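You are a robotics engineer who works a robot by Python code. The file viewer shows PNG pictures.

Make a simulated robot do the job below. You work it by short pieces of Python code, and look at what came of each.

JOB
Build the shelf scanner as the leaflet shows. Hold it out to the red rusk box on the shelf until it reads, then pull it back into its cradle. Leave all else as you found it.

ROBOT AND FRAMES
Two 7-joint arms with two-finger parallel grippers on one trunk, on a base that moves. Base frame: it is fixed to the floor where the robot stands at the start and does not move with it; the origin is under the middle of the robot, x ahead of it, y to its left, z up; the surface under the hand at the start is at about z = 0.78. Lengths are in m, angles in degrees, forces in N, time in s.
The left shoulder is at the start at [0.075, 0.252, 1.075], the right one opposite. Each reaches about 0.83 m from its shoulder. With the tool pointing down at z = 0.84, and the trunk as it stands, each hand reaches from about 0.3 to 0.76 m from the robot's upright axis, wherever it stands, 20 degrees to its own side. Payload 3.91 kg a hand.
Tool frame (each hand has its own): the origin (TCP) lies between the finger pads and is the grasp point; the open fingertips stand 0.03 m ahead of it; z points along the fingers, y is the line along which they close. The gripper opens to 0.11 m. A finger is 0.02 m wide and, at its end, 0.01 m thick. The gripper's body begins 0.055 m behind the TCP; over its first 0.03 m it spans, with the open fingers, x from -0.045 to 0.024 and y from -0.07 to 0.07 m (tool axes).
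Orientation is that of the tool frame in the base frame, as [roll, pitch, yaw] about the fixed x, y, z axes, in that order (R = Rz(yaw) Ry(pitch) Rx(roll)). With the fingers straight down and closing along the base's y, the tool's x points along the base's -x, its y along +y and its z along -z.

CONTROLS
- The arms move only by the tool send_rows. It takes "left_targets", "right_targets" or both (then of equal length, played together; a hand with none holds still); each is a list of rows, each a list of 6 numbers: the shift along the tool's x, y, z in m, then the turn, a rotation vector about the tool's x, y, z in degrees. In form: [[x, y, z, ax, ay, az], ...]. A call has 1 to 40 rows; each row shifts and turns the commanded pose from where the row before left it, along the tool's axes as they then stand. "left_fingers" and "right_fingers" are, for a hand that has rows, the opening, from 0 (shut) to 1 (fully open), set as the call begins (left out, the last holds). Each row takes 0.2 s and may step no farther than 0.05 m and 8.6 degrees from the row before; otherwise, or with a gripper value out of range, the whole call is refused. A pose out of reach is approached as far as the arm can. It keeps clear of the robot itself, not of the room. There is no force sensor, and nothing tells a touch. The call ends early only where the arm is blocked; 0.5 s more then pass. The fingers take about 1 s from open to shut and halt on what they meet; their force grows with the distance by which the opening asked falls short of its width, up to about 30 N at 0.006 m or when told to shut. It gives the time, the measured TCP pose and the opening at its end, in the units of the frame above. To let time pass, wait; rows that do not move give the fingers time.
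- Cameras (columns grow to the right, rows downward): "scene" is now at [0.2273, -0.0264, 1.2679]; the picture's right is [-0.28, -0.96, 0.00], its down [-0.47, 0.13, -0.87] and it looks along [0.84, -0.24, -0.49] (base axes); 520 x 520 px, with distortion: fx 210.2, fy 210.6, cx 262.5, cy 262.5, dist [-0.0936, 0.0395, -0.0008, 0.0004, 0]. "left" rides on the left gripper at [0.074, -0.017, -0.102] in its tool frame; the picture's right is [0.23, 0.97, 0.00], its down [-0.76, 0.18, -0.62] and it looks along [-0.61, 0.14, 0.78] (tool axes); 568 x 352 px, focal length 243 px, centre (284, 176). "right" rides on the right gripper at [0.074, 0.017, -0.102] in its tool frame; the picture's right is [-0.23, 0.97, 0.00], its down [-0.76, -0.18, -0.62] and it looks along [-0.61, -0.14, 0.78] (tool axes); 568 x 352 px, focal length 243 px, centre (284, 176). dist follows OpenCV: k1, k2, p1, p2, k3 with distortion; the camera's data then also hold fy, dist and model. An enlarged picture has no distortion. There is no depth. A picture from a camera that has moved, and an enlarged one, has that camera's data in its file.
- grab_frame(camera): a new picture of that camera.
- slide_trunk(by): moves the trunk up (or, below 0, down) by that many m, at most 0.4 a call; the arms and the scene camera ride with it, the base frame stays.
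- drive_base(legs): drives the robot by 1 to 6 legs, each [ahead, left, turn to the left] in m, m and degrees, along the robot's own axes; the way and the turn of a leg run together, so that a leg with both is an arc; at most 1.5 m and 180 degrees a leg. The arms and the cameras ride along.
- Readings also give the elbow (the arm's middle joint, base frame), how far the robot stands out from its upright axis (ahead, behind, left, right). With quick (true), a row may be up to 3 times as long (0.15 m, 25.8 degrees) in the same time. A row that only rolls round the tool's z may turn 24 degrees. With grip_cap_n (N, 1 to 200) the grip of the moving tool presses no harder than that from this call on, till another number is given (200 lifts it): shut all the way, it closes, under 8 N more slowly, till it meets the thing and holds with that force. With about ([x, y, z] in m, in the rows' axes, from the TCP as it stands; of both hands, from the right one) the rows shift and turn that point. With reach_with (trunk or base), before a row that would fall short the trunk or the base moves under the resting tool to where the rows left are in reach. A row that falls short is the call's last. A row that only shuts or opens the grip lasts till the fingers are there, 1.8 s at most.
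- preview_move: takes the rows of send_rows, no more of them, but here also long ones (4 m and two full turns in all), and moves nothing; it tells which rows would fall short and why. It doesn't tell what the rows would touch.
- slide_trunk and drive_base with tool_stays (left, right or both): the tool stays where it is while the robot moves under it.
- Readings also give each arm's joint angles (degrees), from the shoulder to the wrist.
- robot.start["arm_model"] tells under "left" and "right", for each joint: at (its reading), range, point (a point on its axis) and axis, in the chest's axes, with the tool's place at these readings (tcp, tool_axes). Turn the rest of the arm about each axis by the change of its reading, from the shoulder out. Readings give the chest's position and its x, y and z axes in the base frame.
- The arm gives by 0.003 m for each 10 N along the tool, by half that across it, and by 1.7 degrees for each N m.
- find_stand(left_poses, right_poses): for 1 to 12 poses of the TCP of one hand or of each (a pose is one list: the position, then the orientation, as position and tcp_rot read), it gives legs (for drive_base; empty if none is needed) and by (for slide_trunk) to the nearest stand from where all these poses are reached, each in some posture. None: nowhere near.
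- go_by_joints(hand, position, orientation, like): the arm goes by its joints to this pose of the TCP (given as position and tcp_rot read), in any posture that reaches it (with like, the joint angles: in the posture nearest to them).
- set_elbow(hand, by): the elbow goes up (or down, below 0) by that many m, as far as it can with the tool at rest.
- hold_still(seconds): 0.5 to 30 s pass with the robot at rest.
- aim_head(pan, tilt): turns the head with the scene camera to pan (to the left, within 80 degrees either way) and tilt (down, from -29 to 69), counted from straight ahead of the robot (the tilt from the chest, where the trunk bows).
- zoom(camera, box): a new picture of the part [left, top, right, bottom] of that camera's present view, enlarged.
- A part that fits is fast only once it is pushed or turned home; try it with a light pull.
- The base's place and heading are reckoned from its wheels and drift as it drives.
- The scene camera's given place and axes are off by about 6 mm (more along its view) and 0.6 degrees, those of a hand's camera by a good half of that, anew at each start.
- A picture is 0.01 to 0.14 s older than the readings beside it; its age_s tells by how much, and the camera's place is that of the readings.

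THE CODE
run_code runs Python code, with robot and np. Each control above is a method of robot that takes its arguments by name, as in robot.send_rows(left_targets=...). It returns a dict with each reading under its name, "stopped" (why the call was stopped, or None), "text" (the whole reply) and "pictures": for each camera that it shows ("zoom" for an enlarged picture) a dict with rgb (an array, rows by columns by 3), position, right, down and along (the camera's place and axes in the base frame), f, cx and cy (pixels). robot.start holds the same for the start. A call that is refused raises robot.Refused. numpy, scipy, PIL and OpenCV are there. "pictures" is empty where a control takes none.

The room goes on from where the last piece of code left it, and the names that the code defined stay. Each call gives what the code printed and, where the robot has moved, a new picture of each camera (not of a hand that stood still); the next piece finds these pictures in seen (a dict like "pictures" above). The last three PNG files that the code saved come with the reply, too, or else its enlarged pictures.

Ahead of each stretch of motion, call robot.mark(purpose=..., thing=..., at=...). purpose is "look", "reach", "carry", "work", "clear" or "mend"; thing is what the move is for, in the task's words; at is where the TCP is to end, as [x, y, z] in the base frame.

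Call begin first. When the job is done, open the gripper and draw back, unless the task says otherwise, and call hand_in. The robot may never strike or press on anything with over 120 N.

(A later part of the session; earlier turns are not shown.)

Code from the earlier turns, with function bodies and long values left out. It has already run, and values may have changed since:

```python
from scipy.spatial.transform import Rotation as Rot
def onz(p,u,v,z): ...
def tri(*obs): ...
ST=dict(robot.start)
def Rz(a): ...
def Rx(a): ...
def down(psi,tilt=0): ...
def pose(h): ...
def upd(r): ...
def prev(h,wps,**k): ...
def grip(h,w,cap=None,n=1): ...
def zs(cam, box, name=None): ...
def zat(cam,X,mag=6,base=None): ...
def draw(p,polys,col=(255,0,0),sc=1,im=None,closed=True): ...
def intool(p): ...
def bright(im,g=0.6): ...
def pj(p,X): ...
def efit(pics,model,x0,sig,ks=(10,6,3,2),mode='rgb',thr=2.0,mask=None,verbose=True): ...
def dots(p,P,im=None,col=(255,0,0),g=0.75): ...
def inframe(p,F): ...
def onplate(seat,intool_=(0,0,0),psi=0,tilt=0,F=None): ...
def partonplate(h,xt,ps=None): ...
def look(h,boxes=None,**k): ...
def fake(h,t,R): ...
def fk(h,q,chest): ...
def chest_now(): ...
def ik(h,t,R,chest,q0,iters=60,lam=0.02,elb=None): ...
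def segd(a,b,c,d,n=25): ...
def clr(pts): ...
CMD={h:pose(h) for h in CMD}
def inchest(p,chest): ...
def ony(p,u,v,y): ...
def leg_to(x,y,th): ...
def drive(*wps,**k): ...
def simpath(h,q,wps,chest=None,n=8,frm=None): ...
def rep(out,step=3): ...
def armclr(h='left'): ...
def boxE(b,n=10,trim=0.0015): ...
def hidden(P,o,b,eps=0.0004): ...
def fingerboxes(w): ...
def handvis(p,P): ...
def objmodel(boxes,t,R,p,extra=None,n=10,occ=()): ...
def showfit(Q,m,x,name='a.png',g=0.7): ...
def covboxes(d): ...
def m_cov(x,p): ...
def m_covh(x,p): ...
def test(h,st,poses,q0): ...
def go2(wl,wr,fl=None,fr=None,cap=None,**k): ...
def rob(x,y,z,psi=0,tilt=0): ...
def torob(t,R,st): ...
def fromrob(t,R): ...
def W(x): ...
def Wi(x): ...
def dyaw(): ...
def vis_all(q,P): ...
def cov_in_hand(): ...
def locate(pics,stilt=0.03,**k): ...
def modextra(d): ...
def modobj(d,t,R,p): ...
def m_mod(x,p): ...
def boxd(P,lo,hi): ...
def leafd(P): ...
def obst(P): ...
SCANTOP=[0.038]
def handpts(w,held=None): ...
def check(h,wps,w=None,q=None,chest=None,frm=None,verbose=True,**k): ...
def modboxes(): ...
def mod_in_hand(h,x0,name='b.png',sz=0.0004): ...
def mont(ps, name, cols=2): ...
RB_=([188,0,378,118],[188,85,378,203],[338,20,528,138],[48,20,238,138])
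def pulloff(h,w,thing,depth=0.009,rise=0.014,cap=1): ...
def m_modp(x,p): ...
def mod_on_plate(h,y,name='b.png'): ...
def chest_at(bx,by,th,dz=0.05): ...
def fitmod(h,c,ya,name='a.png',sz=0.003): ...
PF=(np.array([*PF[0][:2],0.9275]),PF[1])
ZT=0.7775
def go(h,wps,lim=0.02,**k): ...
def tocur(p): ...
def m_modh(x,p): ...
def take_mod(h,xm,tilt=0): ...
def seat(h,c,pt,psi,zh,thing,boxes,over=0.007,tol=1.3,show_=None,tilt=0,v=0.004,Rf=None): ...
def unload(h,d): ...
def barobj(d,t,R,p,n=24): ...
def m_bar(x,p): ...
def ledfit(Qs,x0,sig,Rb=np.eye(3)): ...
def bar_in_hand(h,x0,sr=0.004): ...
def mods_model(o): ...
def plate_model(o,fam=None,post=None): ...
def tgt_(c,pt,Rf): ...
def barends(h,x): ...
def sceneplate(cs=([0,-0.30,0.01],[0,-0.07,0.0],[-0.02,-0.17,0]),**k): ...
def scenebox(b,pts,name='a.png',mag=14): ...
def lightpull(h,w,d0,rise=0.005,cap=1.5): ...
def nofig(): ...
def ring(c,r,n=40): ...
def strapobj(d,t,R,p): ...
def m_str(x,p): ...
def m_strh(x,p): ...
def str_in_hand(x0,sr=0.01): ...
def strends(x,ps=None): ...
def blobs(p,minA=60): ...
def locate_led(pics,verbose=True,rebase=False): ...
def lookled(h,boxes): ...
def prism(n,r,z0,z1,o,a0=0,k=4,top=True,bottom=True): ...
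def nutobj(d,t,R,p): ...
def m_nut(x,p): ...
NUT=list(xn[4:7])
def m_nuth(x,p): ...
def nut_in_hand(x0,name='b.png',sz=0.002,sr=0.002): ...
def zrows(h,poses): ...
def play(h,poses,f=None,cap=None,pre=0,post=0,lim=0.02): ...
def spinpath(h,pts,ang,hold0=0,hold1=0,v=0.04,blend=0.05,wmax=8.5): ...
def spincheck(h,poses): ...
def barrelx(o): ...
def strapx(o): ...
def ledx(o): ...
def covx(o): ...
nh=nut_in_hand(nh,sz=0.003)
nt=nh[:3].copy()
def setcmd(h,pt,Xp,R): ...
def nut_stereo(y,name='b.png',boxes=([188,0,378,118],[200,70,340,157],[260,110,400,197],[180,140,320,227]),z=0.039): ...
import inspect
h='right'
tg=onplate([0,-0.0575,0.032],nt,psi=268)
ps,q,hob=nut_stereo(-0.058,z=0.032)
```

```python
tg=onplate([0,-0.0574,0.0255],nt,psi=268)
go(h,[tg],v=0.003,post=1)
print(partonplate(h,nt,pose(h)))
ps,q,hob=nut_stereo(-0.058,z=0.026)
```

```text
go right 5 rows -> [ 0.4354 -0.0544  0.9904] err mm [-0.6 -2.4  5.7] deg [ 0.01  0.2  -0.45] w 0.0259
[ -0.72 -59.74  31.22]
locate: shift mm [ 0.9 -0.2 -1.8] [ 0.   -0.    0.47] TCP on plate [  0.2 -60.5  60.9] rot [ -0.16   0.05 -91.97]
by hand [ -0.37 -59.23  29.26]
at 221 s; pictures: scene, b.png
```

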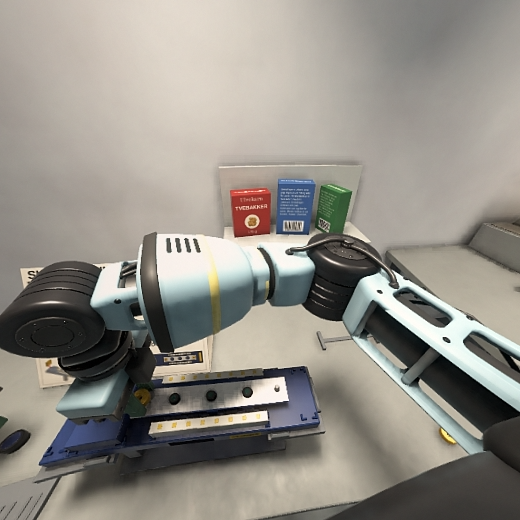

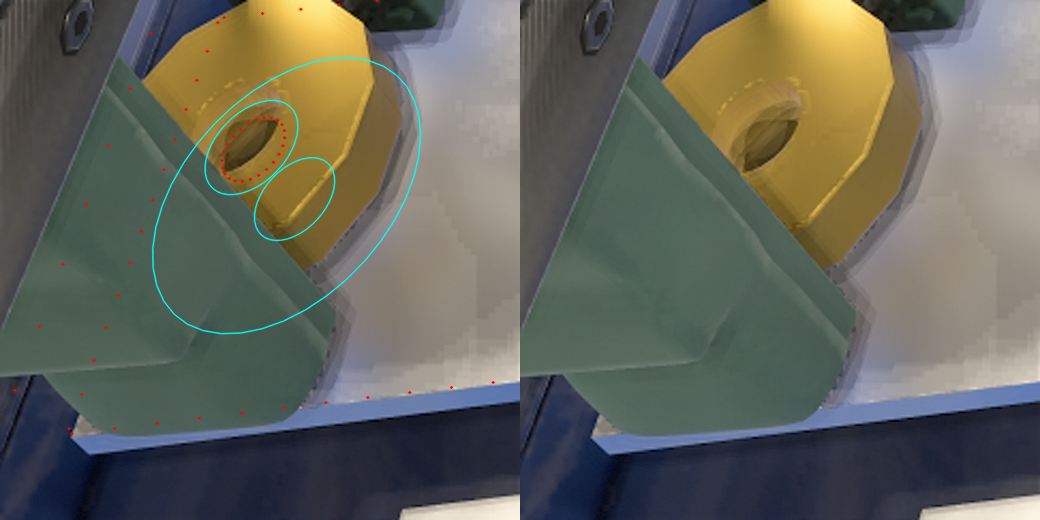

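```python
def roll(h,ang,about=None,step=20.,f=None,cap=None,pre=0,post=0,dz=0.):
    """roll about the tool's z through 'about' (positive = clockwise seen from above when the tool points down)"""
    n=int(np.ceil(abs(ang)/step)); rows=[[0.]*6]*pre+[[0,0,float(dz/n),0,0,float(ang/n)]]*n+[[0.]*6]*post
    a={h+'_targets':rows}
    if about is not None: a['about']=[float(v) for v in about]
    if f is not None: a[h+'_fingers']=f/0.11
    if cap is not None: a['grip_cap_n']=cap
    r=upd(robot.send_rows(**a)); t,R=CMD[h]; ab=np.zeros(3) if about is None else np.array(about,float)
    R2=R@Rz(ang); CMD[h]=(t+R@ab+R@[0,0,dz]-R2@ab,R2); p,Rm=pose(h)
    print('roll',ang,'->',p,'err mm',((p-CMD[h][0])*1000).round(1),'deg',Rot.from_matrix(Rm@R2.T).as_rotvec(degrees=True).round(2),'w',ST[h+'_grip_width'],'q7',ST[h+'_joint angles'][6],r['stopped'])
    if r['stopped'] or 'short' in r['text']: print(r['text']); CMD[h]=pose(h)
    return r
print(Rz(90)@[1,0,0])
robot.mark(purpose='work',thing='screw the nut down the left post',at=list(onplate([0,-0.0574,0.027],nt,psi=268)[0]))
try:
    r=roll(h,178,about=[nt[0],nt[1],0],step=18,post=0)
except robot.Refused as e: print('refused',e)
print(partonplate(h,nt,pose(h)))
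P,ps=look(h,boxes=RB_,show_='a.png'); print(partonplate(h,nt,ps))
```

```text
[0. 1. 0.]
roll 178 -> [ 0.4338 -0.0495  0.9893] err mm [-1.2  0.1  4.6] deg [ 0.   -0.2  -0.15] w 0.0259 q7 16.5 None
[ -1.07 -57.28  30.12]
locate: shift mm [ 1.3  0.5 -2.1] [0.   0.   1.07] TCP on plate [ -0.2 -55.3  60.1] rot [-0.19  0.   90.9 ]
Traceback (most recent call last):
  File "code136", line 19, in <module>
    P,ps=look(h,boxes=RB_,show_='a.png'); print(partonplate(h,nt,ps))
         ~~~~^^^^^^^^^^^^^^^^^^^^^^^^^^^
  File "code27", line 9, in look
    P=[zs(h,b) for b in boxes]; return P,locate(P,**k)
                                         ~~~~~~^^^^^^^
  File "code69", line 2, in locate
    def locate(pics,stilt=0.03,**k): return _loc(pics,stilt=stilt,**k)
                                            ~~~~^^^^^^^^^^^^^^^^^^^^^^
  File "code68", line 48, in locate
    mont([dots(q,M[0][handmask(q,pj(q,M[0]))]) for q in [inframe(pics[i],F) for i in show_]],'a.png')
                                                                 ~~~~^^^
TypeError: list indices must be integers or slices, not str
at 223 s; pictures: scene, right, 843_zoom.png, 844_zoom.png, 845_zoom.png
```

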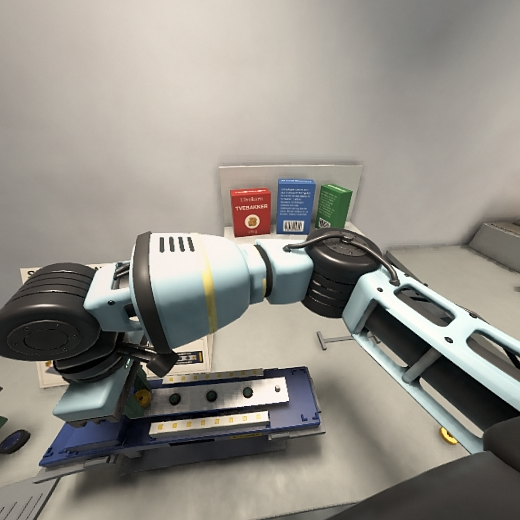

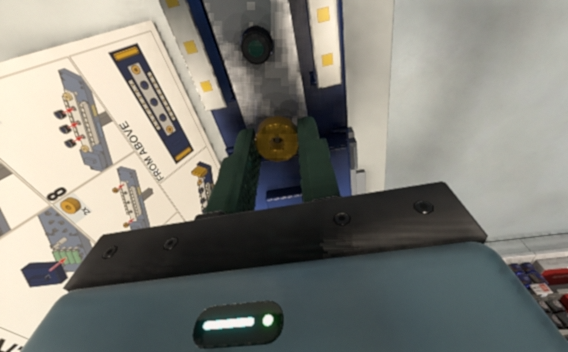

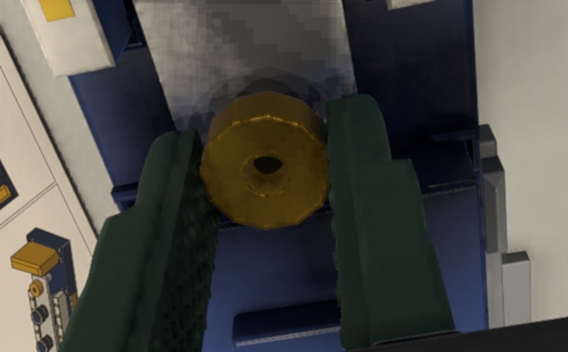

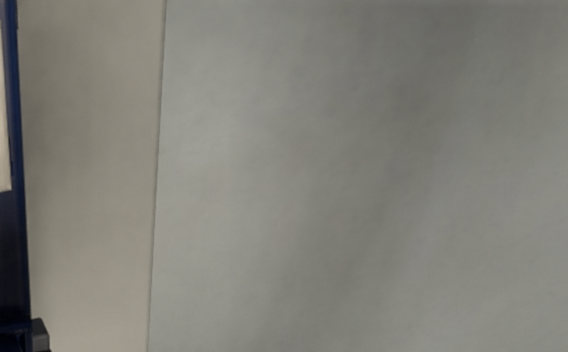

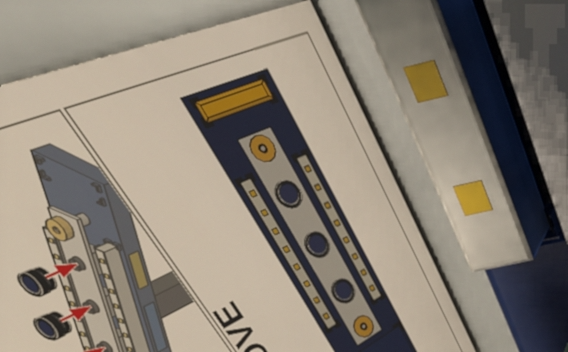

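```python
r=roll(h,150,about=[nt[0],nt[1],0],step=22)
print(partonplate(h,nt,pose(h)))
ps,q,hob=nut_stereo(-0.058,z=0.029)
```

```text
roll 150 -> [ 0.4349 -0.0545  0.9888] err mm [-1.7 -2.9  4.1] deg [-0.22 -0.02 -0.06] w 0.0259 q7 166.3 None
[ -1.69 -60.4   29.62]
locate: shift mm [ 1.7 -0.8 -1.5] [ 0.   -0.    0.56] TCP on plate [  1.6 -61.6  60.1] rot [ -0.02  -0.23 -59.55]
by hand [  0.59 -60.91  28.44]
at 225 s; pictures: scene, right, b.png
```

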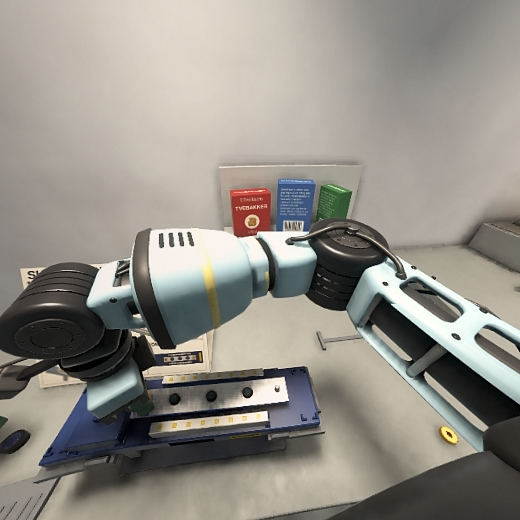

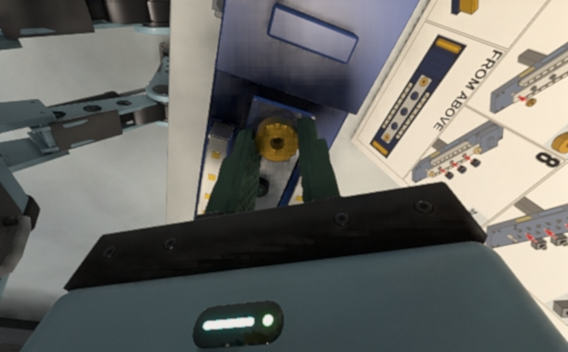

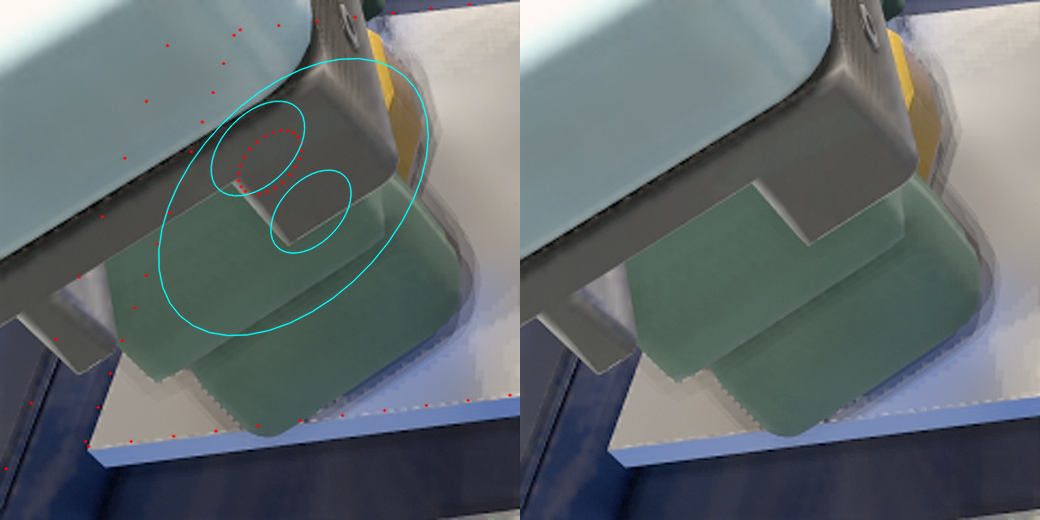

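```python
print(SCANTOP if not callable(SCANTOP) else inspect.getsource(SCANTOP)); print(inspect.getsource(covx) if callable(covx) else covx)
def rows_(h,rows,f=None,cap=None,about=None):
    a={h+'_targets':[[float(v) for v in r] for r in rows]}
    if f is not None: a[h+'_fingers']=float(f)/0.11
    if cap is not None: a['grip_cap_n']=cap
    r=upd(robot.send_rows(**a)); t,R=CMD[h]
    for w in rows: t=t+R@np.array(w[:3]); R=R@Rot.from_rotvec(w[3:],degrees=True).as_matrix()
    CMD[h]=(t,R); p,Rm=pose(h)
    print('rows',len(rows),'->',p,'err mm',((p-t)*1000).round(1),'deg',Rot.from_matrix(Rm@R.T).as_rotvec(degrees=True).round(2),'w',ST[h+'_grip_width'],'q7',ST[h+'_joint angles'][6],r['stopped'])
    if r['stopped'] or 'short' in r['text']: print(r['text']); CMD[h]=pose(h); raise RuntimeError('short')
    return r
def windback(h,to,ang=330,w=0.034):
    t,R=CMD[h]; n=int(np.ceil(ang/23.9))
    return rows_(h,[list(R.T@(np.array(to)-t))+[0,0,0]]+[[0,0,0,0,0,-ang/n]]*n,f=w)
AX=np.array([0.4349,-0.0514])
print(CMD[h][0])
robot.mark(purpose='work',thing='regrip the nut on the left post for the next turn',at=[AX[0],AX[1],0.9885])
t,R=CMD[h]; rows_(h,[list(R.T@[0,0,0.0035])+[0,0,0]])
windback(h,[AX[0],AX[1],0.9885])
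print(xN if 'xN' in globals() else None, nh)
x=nut_in_hand(nh,'a.png'); print(np.round(x,4))
```

```text
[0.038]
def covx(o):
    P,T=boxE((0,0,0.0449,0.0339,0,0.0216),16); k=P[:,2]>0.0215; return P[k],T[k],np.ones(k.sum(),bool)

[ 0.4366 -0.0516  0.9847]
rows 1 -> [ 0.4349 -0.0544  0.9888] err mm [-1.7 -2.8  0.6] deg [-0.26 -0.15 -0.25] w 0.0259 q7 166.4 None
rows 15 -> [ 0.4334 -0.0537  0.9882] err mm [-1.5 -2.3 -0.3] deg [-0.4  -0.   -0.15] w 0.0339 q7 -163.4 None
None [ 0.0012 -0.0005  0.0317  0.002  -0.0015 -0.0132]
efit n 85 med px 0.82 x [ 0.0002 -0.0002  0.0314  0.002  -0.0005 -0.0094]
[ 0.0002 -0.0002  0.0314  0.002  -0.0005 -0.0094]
at 229 s; pictures: scene, right, a.png
```

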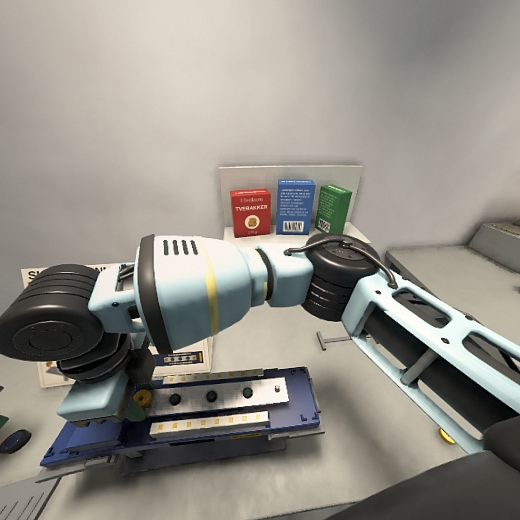

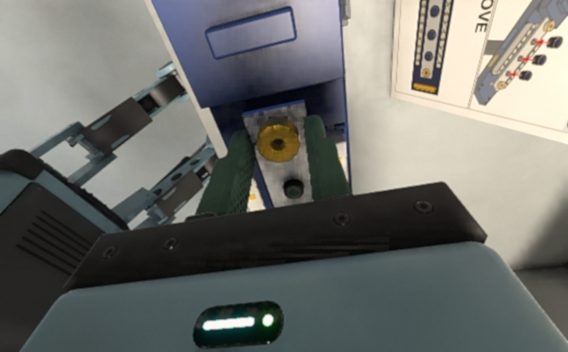

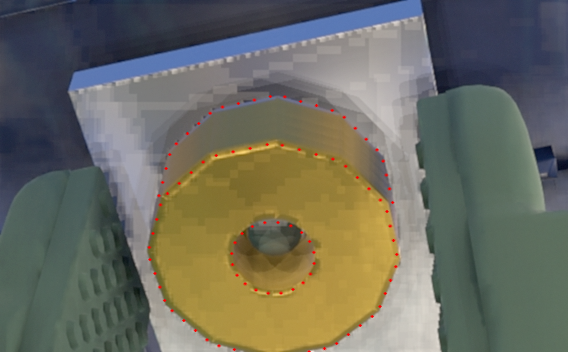

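```python
robot.mark(purpose='work',thing='screw the nut down the left post',at=[AX[0],AX[1],0.9867])
grip(h,0.0)
z0=pose(h)[0][2]
try: r=roll(h,330,about=[0.0014,0,0],step=23.9,dz=0.0022)
except robot.Refused as e:
    print('refused',e); r=roll(h,330,about=[0.0014,0,0],step=23.9)
print('sank',(z0-pose(h)[0][2])*1000)
x=nut_in_hand(x,'a.png'); print(np.round(x,4))
P,ps=look(h,boxes=RB_); print(partonplate(h,x[:3],ps))
```

```text
grip right 0.0249 [0.4336, -0.0537, 0.9881] None
roll 330 -> [ 0.4345 -0.0528  0.9866] err mm [-1.1 -1.6  0.3] deg [-0.02  0.22 -0.45] w 0.0241 q7 166.6 None
sank 1.4999999999999458
efit n 52 med px 0.58 x [ 0.0007 -0.0005  0.0306  0.0023 -0.0006  0.1099]
[ 0.0007 -0.0005  0.0306  0.0023 -0.0006  0.1099]
locate: shift mm [ 2.9 -0.2 -1.2] [0.   0.   1.21] TCP on plate [  1.5 -59.5  57.7] rot [ -0.17   0.11 -59.22]
[  0.55 -59.2   27.15]
at 233 s; pictures: scene, right, a.png
```

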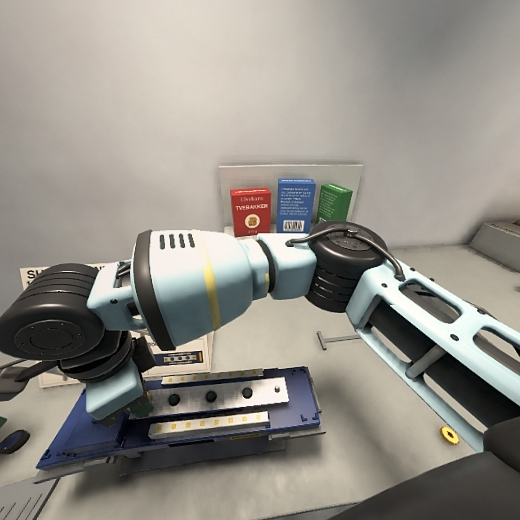

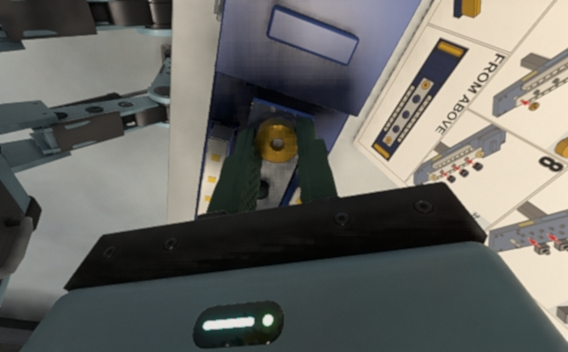

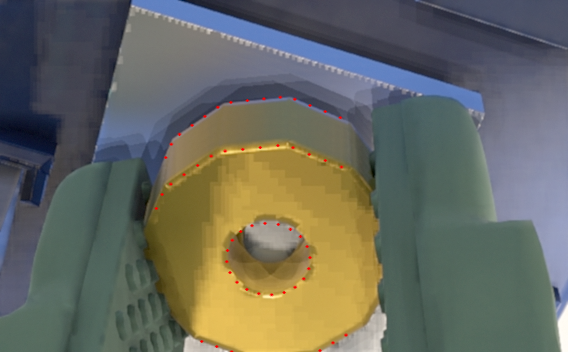

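```python
a=zs('right',[255,125,303,160]); 
S=[zat('scene',PF[0]+PF[1]@c,mag=m) for c,m in(([0,-0.058,0.03],12),([0,-0.278,0.03],16))]
mont([bright(a['rgb'],0.7)]+[bright(s['rgb'],0.7) for s in S],'a.png')
print(NUT)
```

```text
[0.01346, np.float64(0.011508341410058097), np.float64(0.004454881854096633)]
at 233 s; pictures: a.png
```

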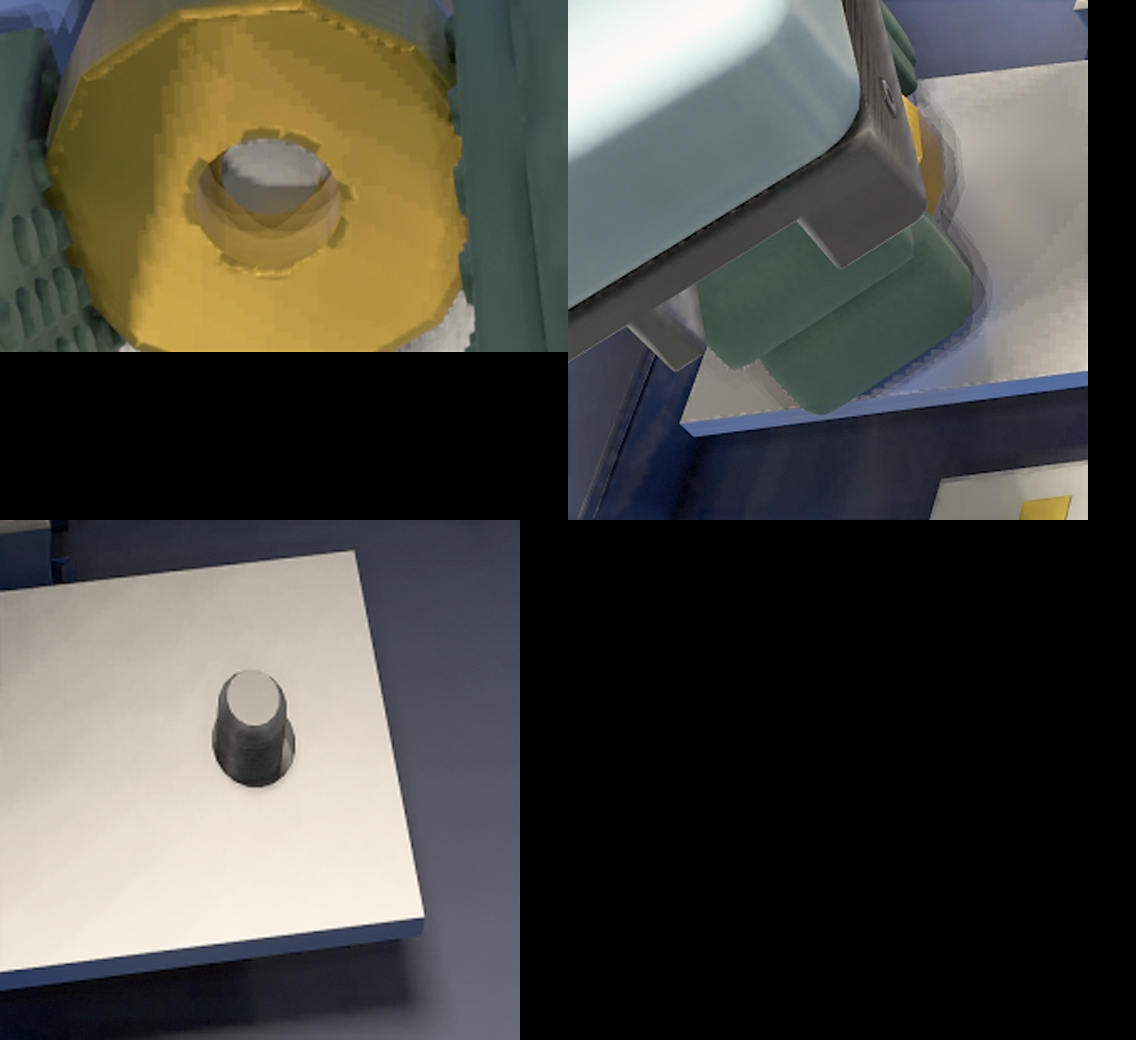

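```python
robot.mark(purpose='work',thing='regrip the nut on the left post for the next turn',at=[AX[0],AX[1],0.987])
windback(h,[AX[0],AX[1]+0.0008,0.987],ang=330)
x=nut_in_hand([0,0,0.0314,0.002,0,0.11],'a.png'); print(np.round(x,4))
P,ps=look(h,boxes=([188,0,378,118],[200,70,340,157],[260,110,400,197],[180,140,320,227])); print(partonplate(h,x[:3],ps))
def nut_scene(y,z0,yaw0,name='b.png'):
    Sa=[zat('scene',PF[0]+PF[1]@c,mag=8) for c in([0,-0.30,0.01],[0,-0.12,0.02],[-0.03,-0.05,0.01],[0,-0.21,0.01])]; locate(Sa,sp=0.003,stilt=0.1,verbose=False)
    q=inframe(zat('scene',PF[0]+PF[1]@[0,y,0.031],mag=16),PF); M=plate_model(q['position']); im=dots(q,M[0][M[2]])
    mont([draw(q,[ring([0,y,z0+NUT[1]],0.0045),ring([0,y,z0],0.0133),ring([0,y,z0+NUT[1]],0.0133)],im=im,col=(0,255,255)),bright(q['rgb'],0.7)],name); return q
q=nut_scene(-0.058,0.028,0)
```

```text
rows 15 -> [ 0.4334 -0.0508  0.9854] err mm [-1.5 -0.2 -1.6] deg [-0.4  -0.2  -0.45] w 0.0343 q7 -163.0 None
efit n 78 med px 0.70 x [ 0.0001 -0.0004  0.0292  0.0343 -0.0001  0.1208]
[ 0.0001 -0.0004  0.0292  0.0343 -0.0001  0.1208]
locate: shift mm [ 2.4 -1.  -1.4] [ 0.   -0.    0.03] TCP on plate [ -0.  -58.9  56.8] rot [  0.21  -0.37 -90.34]
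[ -0.31 -58.97  27.58]
at 236 s; pictures: scene, right, a.png, b.png
```

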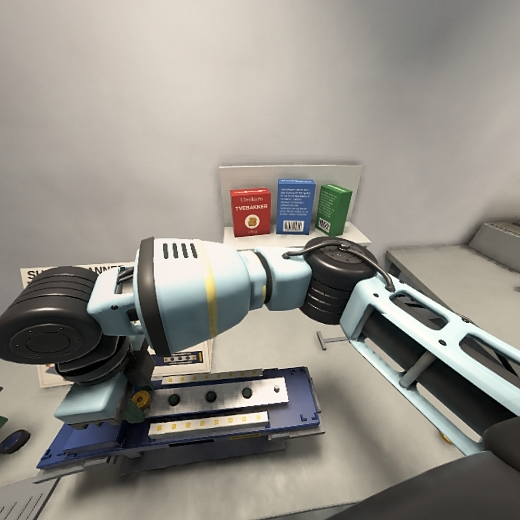

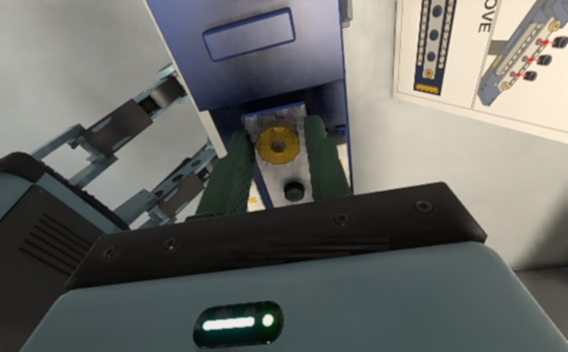

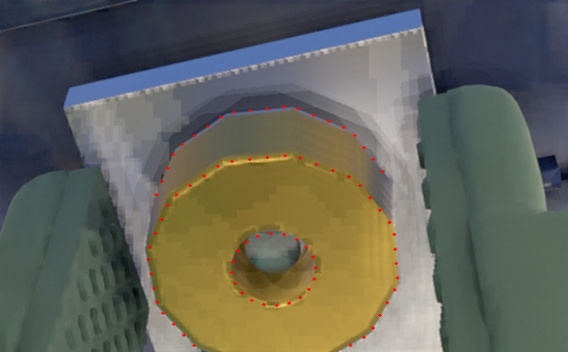

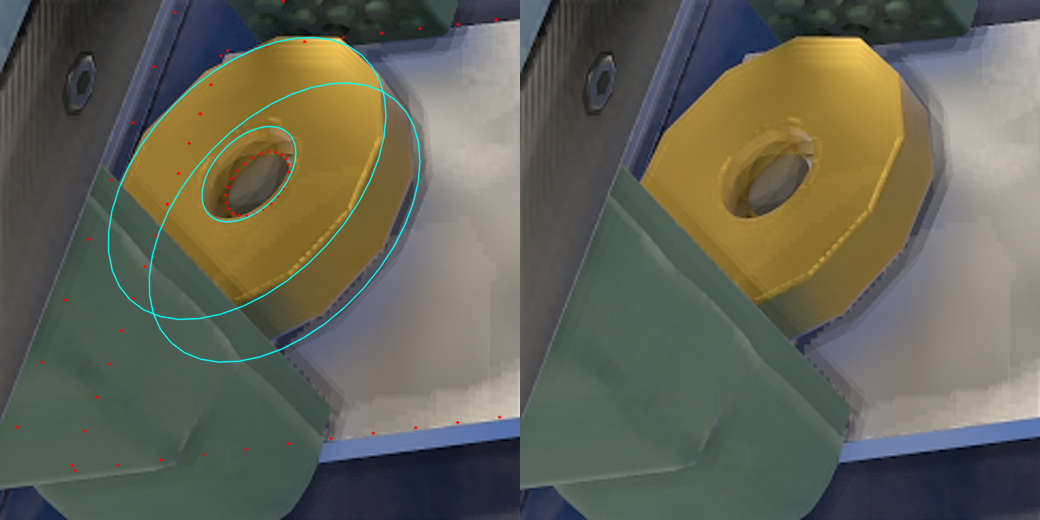

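```python
robot.mark(purpose='work',thing='screw the nut down the left post',at=[AX[0],AX[1],0.9858])
def nih(x0):
    q=intool(zs('right',[230,100,330,162])); best=None
    for a in (-0.17,0,0.17):
        xx=np.array(x0,float); xx[3:5]=[0.002,0]; xx[5]=a
        with contextlib.redirect_stdout(io.StringIO()) as f: x=efit([q],m_nuth,xx,[.002,.0005,.002,.002,.002,.1],ks=(14,8,4,2),thr=1.0)
        s=f.getvalue().split(); sc=int(s[2])/float(s[5])
        if best is None or sc>best[0]: best=(sc,x)
    return best[1],q
import contextlib,io
grip(h,0.0); Q=[]; x,q=nih(x); Q.append(q); print(np.round(x,4))
z0=pose(h)[0][2]
r=roll(h,47,about=[0.0004,0,0],step=23.9,dz=0.0002); x,q=nih(x); Q.append(q); print(np.round(x,4))
r=roll(h,283,about=[0.0004,0,0],step=23.9,dz=0.001); x,q=nih(x); Q.append(q); print(np.round(x,4))
mont(Q,'a.png')
```

```text
grip right 0.0255 [0.4335, -0.0508, 0.9854] None
[-0.0002 -0.0005  0.0297  0.0024  0.0005  0.1169]
roll 47 -> [ 0.433  -0.0505  0.9852] err mm [-1.6 -0.  -1.6] deg [-0.35  0.22 -0.45] w 0.0255 q7 -116.1 None
[-0.0006 -0.0005  0.0307  0.0021 -0.     -0.1822]
roll 283 -> [ 0.4332 -0.0523  0.985 ] err mm [-1.9 -1.8 -0.8] deg [-0.02  0.22 -0.25] w 0.024 q7 166.8 None
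[-0.0011 -0.0005  0.0297  0.0022 -0.0002 -0.1274]
at 241 s; pictures: scene, right, a.png
```

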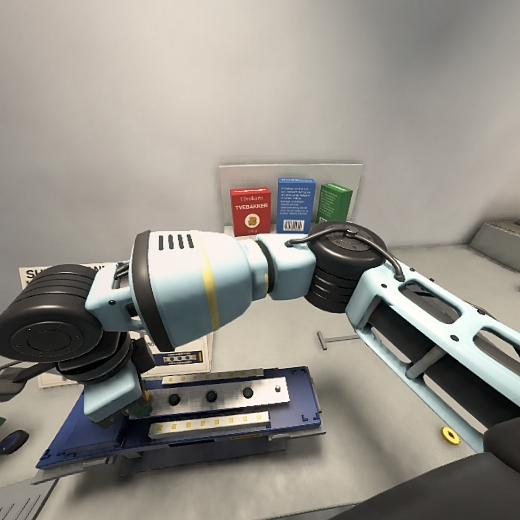

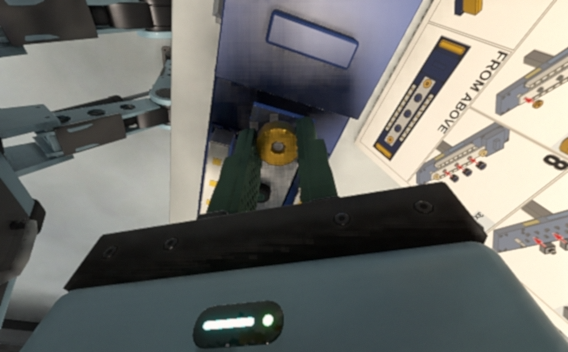

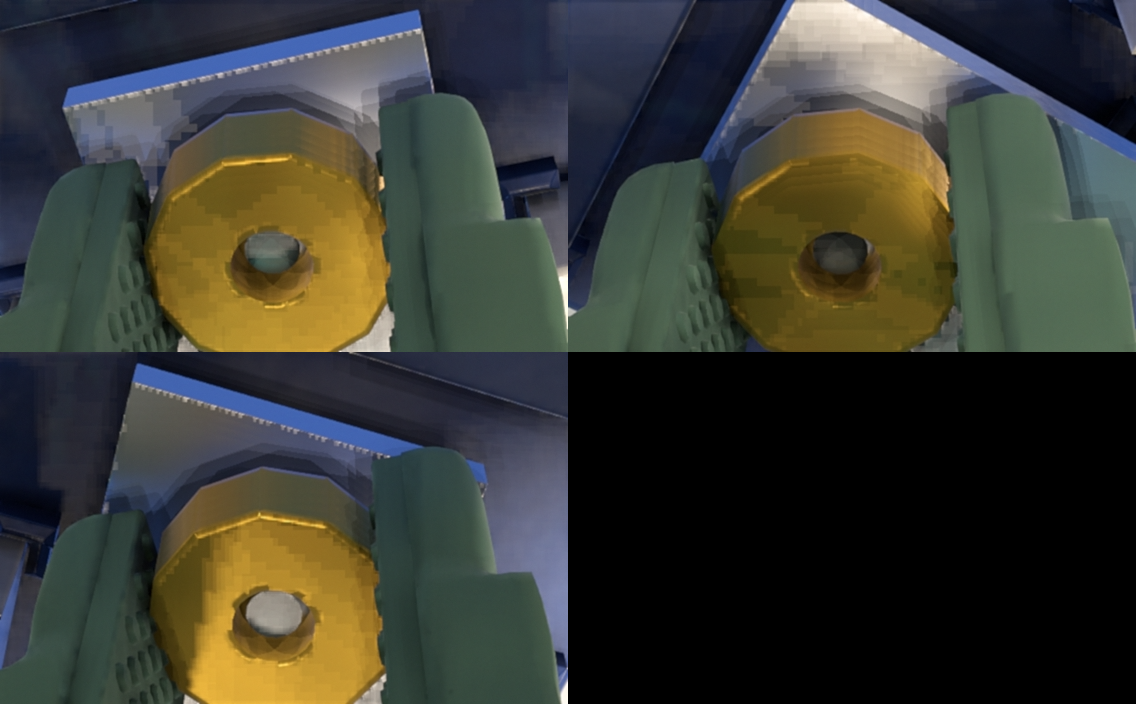

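```python
def stroke(h,xy,z,ang=330,back=330,about=(0.0002,0,0),dz=0.0015,side='left'):
    robot.mark(purpose='work',thing='screw the nut down the %s post'%side,at=[float(xy[0]),float(xy[1]),float(z-dz)])
    if back: windback(h,[xy[0],xy[1],z],ang=back)
    a=zs(h,[230,100,330,162]); grip(h,0.0)
    r=roll(h,ang,about=list(about),step=23.9,dz=dz*ang/330); b=zs(h,[230,100,330,162]); return a,b
a,b=stroke(h,AX+[0,0.0008],0.9876)
mont([Q[2],a,b,bright(zs('right',[255,125,303,160])['rgb'],0.7)],'a.png')
```

```text
rows 15 -> [ 0.4344 -0.0513  0.9873] err mm [-0.5 -0.7 -0.3] deg [-0.3  -0.1  -0.25] w 0.0344 q7 -163.1 None
grip right 0.0257 [0.4344, -0.0517, 0.9869] None
roll 330 -> [ 0.4348 -0.0512  0.9853] err mm [-0.2 -0.6 -0.8] deg [ 0.04  0.14 -0.55] w 0.0256 q7 166.7 None
at 248 s; pictures: scene, a.png
```

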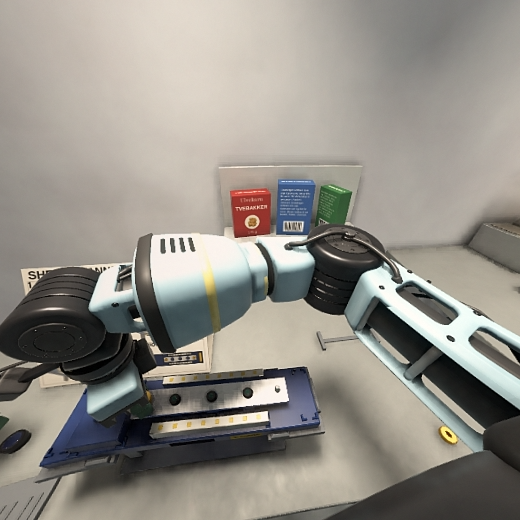

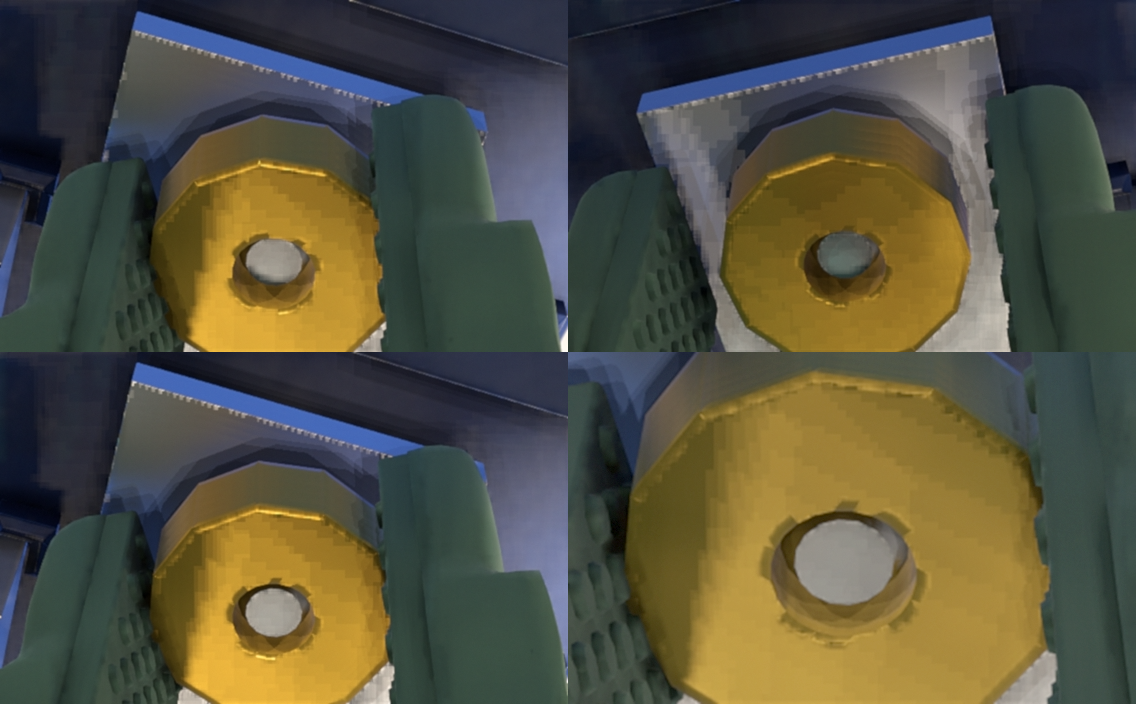

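```python
b0=b
a,b=stroke(h,AX+[0,0.0008],0.9868,dz=0.0011)
mont([b0,a,b,bright(zs('right',[255,125,303,160])['rgb'],0.7)],'a.png')
```

```text
rows 15 -> [ 0.4338 -0.0521  0.9857] err mm [-1.1 -1.5 -1.1] deg [-0.4  -0.1  -0.25] w 0.0336 q7 -163.0 None
grip right 0.0258 [0.4339, -0.052, 0.9858] None
roll 330 -> [ 0.4344 -0.0517  0.9844] err mm [-0.6 -1.1 -1.3] deg [-0.09 -0.05 -0.15] w 0.0254 q7 166.7 None
at 256 s; pictures: scene, a.png
```

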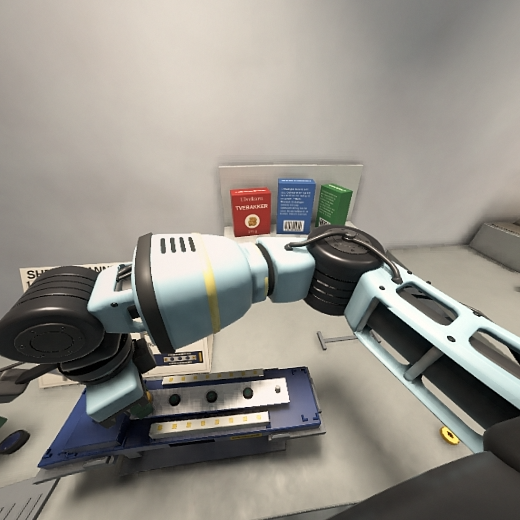

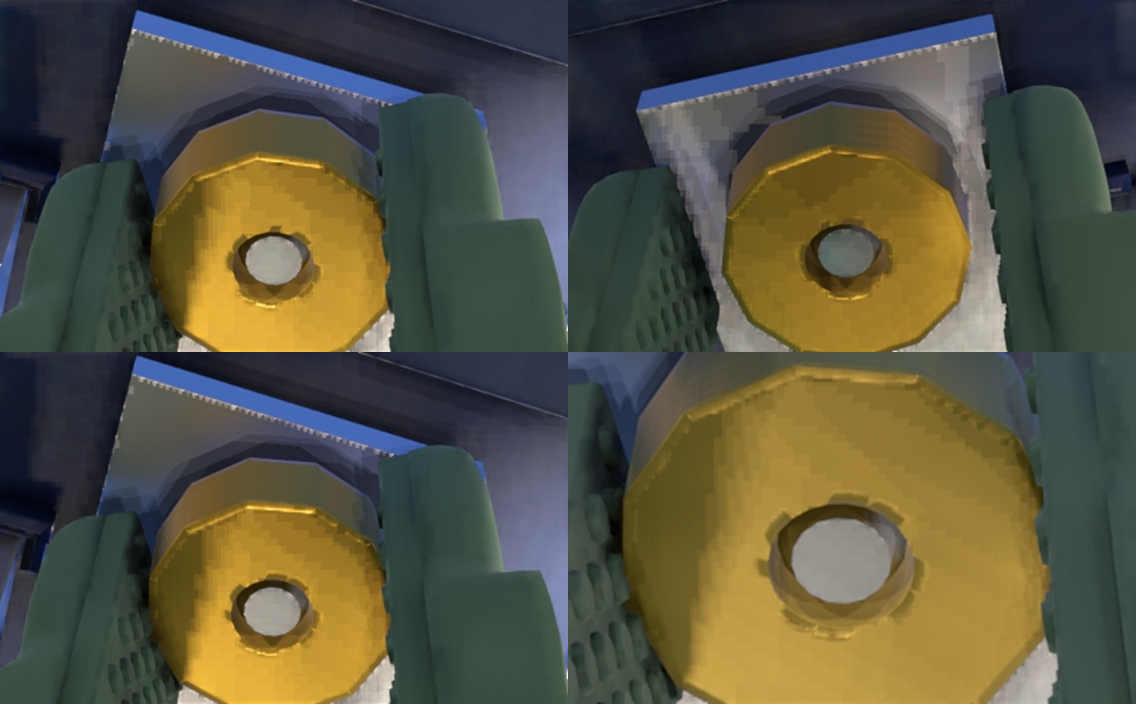

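```python
b0=b
a,b=stroke(h,AX+[0,0.0008],0.9862,dz=0.0011)
mont([b0,a,b,bright(zs('right',[255,125,303,160])['rgb'],0.7)],'a.png')
```

```text
rows 15 -> [ 0.4339 -0.0515  0.9842] err mm [-1.  -0.9 -2. ] deg [-0.5   0.09 -0.06] w 0.0341 q7 -163.5 None
grip right 0.026 [0.434, -0.0514, 0.9843] None
roll 330 -> [ 0.434  -0.0514  0.9842] err mm [-1.  -0.8 -0.9] deg [-0.1   0.17 -0.65] w 0.0255 q7 166.9 None
at 263 s; pictures: scene, a.png
```

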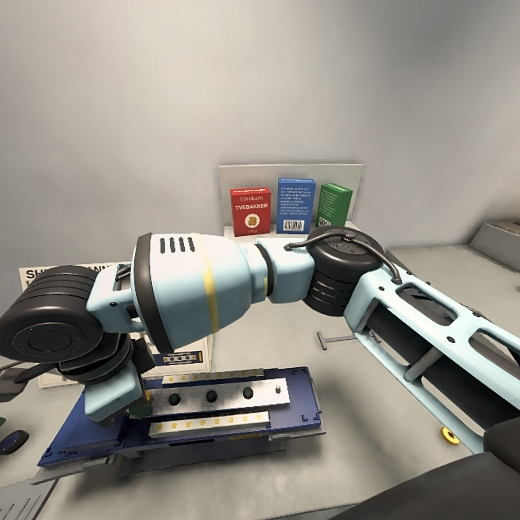

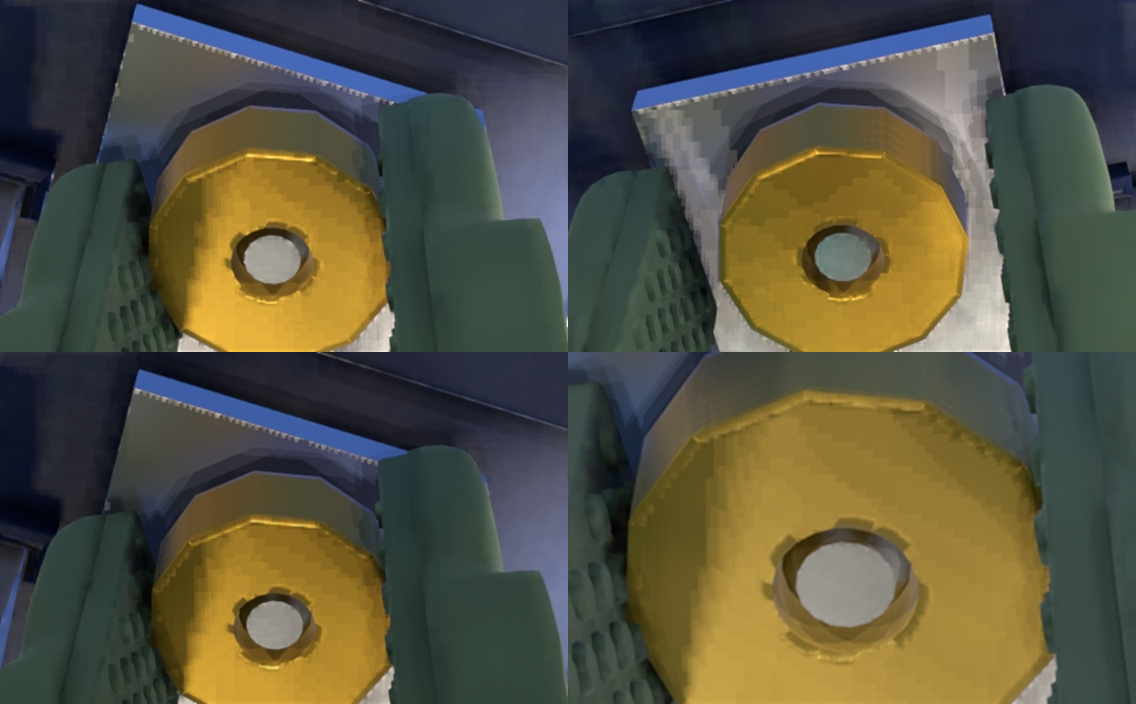

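```python
print(W([0.384,-0.637,0.779]),ZT)
s=zat('scene',W([0.384,-0.637,0.785]),mag=12); mont([s],'a.png')
```

```text
[ 0.3768 -0.6387  0.779 ] 0.7775
at 263 s; pictures: a.png
```

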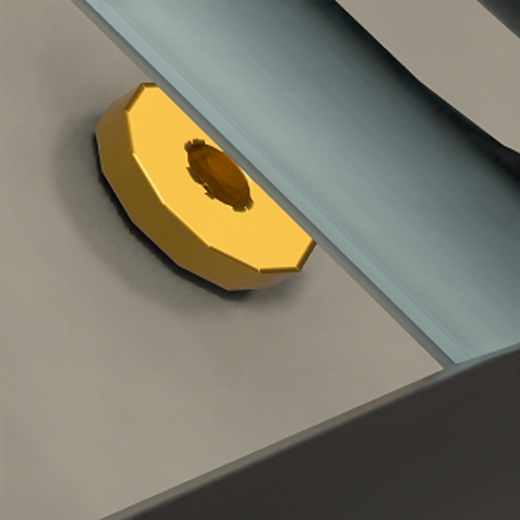

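```python
Sa=[zat('scene',PF[0]+PF[1]@c,mag=8) for c in([0,-0.30,0.01],[0,-0.12,0.02],[-0.03,-0.05,0.01],[0,-0.21,0.01])]; locate(Sa,sp=0.003,stilt=0.1)
s=zat('scene',W([0.384,-0.637,0.785]),mag=12)
print(onz(s,219,176,0.779+0.0115))
print(onz(tocur(s),219,176,0.779+0.0115))
N2=onz(tocur(s),219,176,0.779+0.0115)
q=np.array(ST['right_joint angles']); print(q)
for psi in (0,60,120,180,240):
  for tilt in (0,):
    qq=q.copy(); t0,R0=CMD['right']
    wps=[(t0+[0,0,0.05],R0),(np.array([0.42,-0.40,1.03]),down(psi*0.3-40)),(np.array([N2[0],N2[1],0.95]),down(psi*0.7-15)),(np.array([N2[0],N2[1],0.812]),down(psi,tilt))]
    out=simpath('right',qq,wps); print(psi,max(o[1] for o in out).round(4),out[-1][3].round(),out[-1][4][3].round(3))
```

```text
locate: shift mm [1.2 0.4 1.5] [0.05 0.01 0.37] TCP on plate [-147.8 -236.8  397.6] rot [-55.07  -0.04  84.16]
[ 0.387  -0.6364  0.7905]
[ 0.3753 -0.6369  0.7905]
[120.1  -7.7 -86.7  89.5  93.4 -93.  166.9]
0 0.0505 [ 87. 107. -98. 140.  65. -60.  48.] [ 0.182 -0.813  1.167]
60 0.0505 [ 84. 107. -97. 140.  65. -59. -11.] [ 0.185 -0.812  1.17 ]
120 0.0503 [ 80. 107. -93. 140.  65. -58. -71.] [ 0.189 -0.812  1.175]
180 0.0506 [  76.  107.  -90.  140.   65.  -57. -130.] [ 0.193 -0.811  1.18 ]
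240 0.0507 [  12.  120.  -42.  140.   59.  -31. -171.] [ 0.299 -0.765  1.272]
at 263 s; pictures: 932_zoom.png, 934_zoom.png, 936_zoom.png
```

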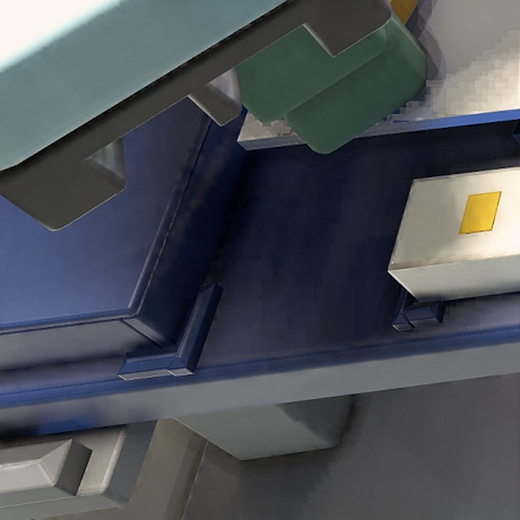

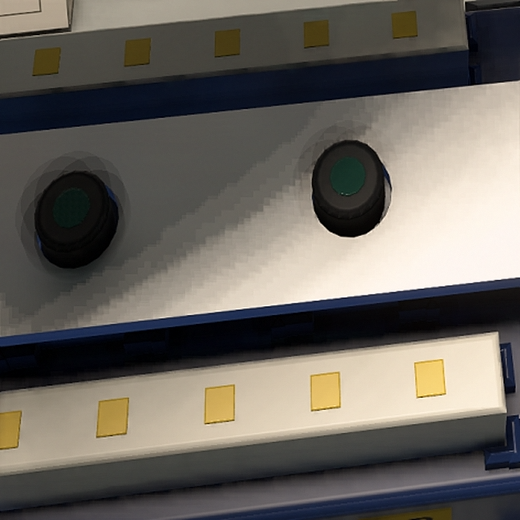

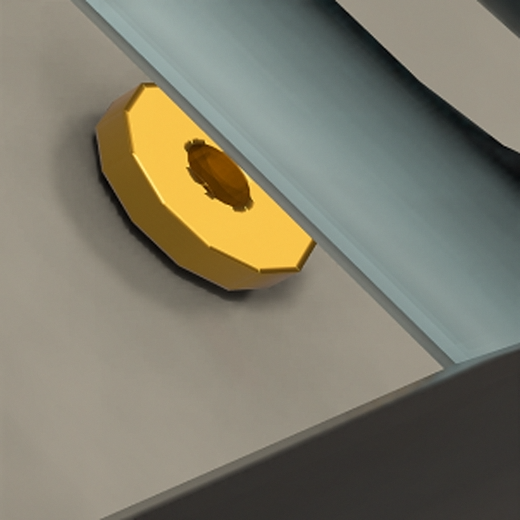

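```python
t0,R0=CMD['right']; q=np.array(ST['right_joint angles'])
N2=np.array([0.376,-0.6378,0.779])
def trip(psiN,xm=0.50):
    return [(t0+[0,0,0.035],R0),(np.array([0.46,-0.20,1.025]),down(-40)),(np.array([xm,-0.42,1.01]),down(-40+(psiN+40)*0.45)),(np.array([xm-0.04,-0.60,0.93]),down(-40+(psiN+40)*0.85)),(np.array([N2[0],N2[1],0.86]),down(psiN)),(np.array([N2[0],N2[1],0.812]),down(psiN))]
for psiN in (0,90):
    wps=trip(psiN); out=simpath('right',q,wps); print(psiN,max(o[1] for o in out).round(4)); rep(out,4)
    prev('right',wps,frm=CMD['right'],v=0.045)
mont([np.zeros((8,8,3),np.uint8)],'a.png')
```

```text
0 0.0
[ 0.449 -0.136  1.023] e0.000 clr 0.302 [122   7 -82 105  97 -97 157] elb [ 0.518 -0.434  1.171]
[ 0.469 -0.252  1.021] e0.000 clr 0.326 [120  27 -79 121  99 -99 140] elb [ 0.515 -0.553  1.159]
[ 0.49  -0.367  1.014] e0.000 clr 0.374 [ 117   49  -77  129   99 -100  117] elb [ 0.465 -0.668  1.145]
[ 0.487 -0.478  0.984] e0.000 clr 0.449 [112  72 -76 135  95 -97  90] elb [ 0.371 -0.76   1.132]
[ 0.462 -0.582  0.937] e0.000 clr 0.539 [105  94 -81 137  89 -88  60] elb [ 0.253 -0.808  1.139]
[ 0.387 -0.633  0.868] e0.000 clr 0.615 [ 96 111 -93 143  76 -71  45] elb [ 0.159 -0.812  1.166]
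[ 0.376 -0.638  0.812] e0.000 clr 0.626 [  92  107 -103  139   65  -62   47] elb [ 0.177 -0.813  1.16 ]
19 rows: every row is in reach
90 0.0
[ 0.449 -0.137  1.023] e0.000 clr 0.302 [122   7 -82 105  97 -97 157] elb [ 0.518 -0.435  1.171]
[ 0.469 -0.252  1.021] e0.000 clr 0.326 [120  27 -79 121  99 -99 130] elb [ 0.515 -0.553  1.157]
[ 0.49  -0.367  1.014] e0.000 clr 0.374 [ 116   49  -75  129   98 -101   86] elb [ 0.465 -0.668  1.139]
[ 0.487 -0.478  0.984] e0.000 clr 0.449 [109  72 -73 135  95 -98  38] elb [ 0.371 -0.76   1.127]
[ 0.462 -0.582  0.937] e0.000 clr 0.539 [102  94 -78 137  89 -87 -13] elb [ 0.252 -0.808  1.141]
[ 0.387 -0.633  0.868] e0.000 clr 0.615 [ 93 111 -91 143  76 -70 -43] elb [ 0.162 -0.811  1.172]
[ 0.376 -0.638  0.812] e0.000 clr 0.626 [  89  107 -100  140   65  -61  -42] elb [ 0.18  -0.813  1.164]
23 rows: every row is in reach
at 263 s; pictures: scene, a.png
```

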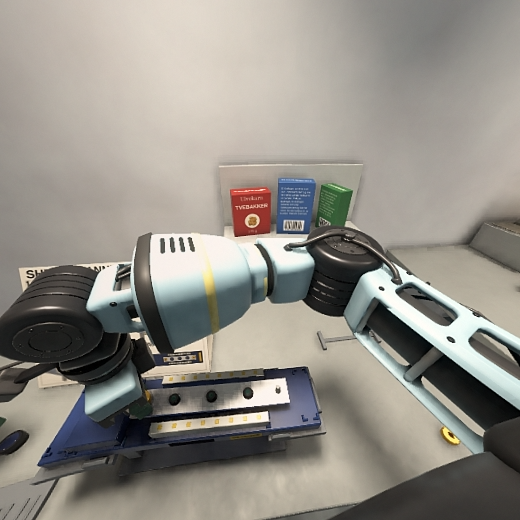

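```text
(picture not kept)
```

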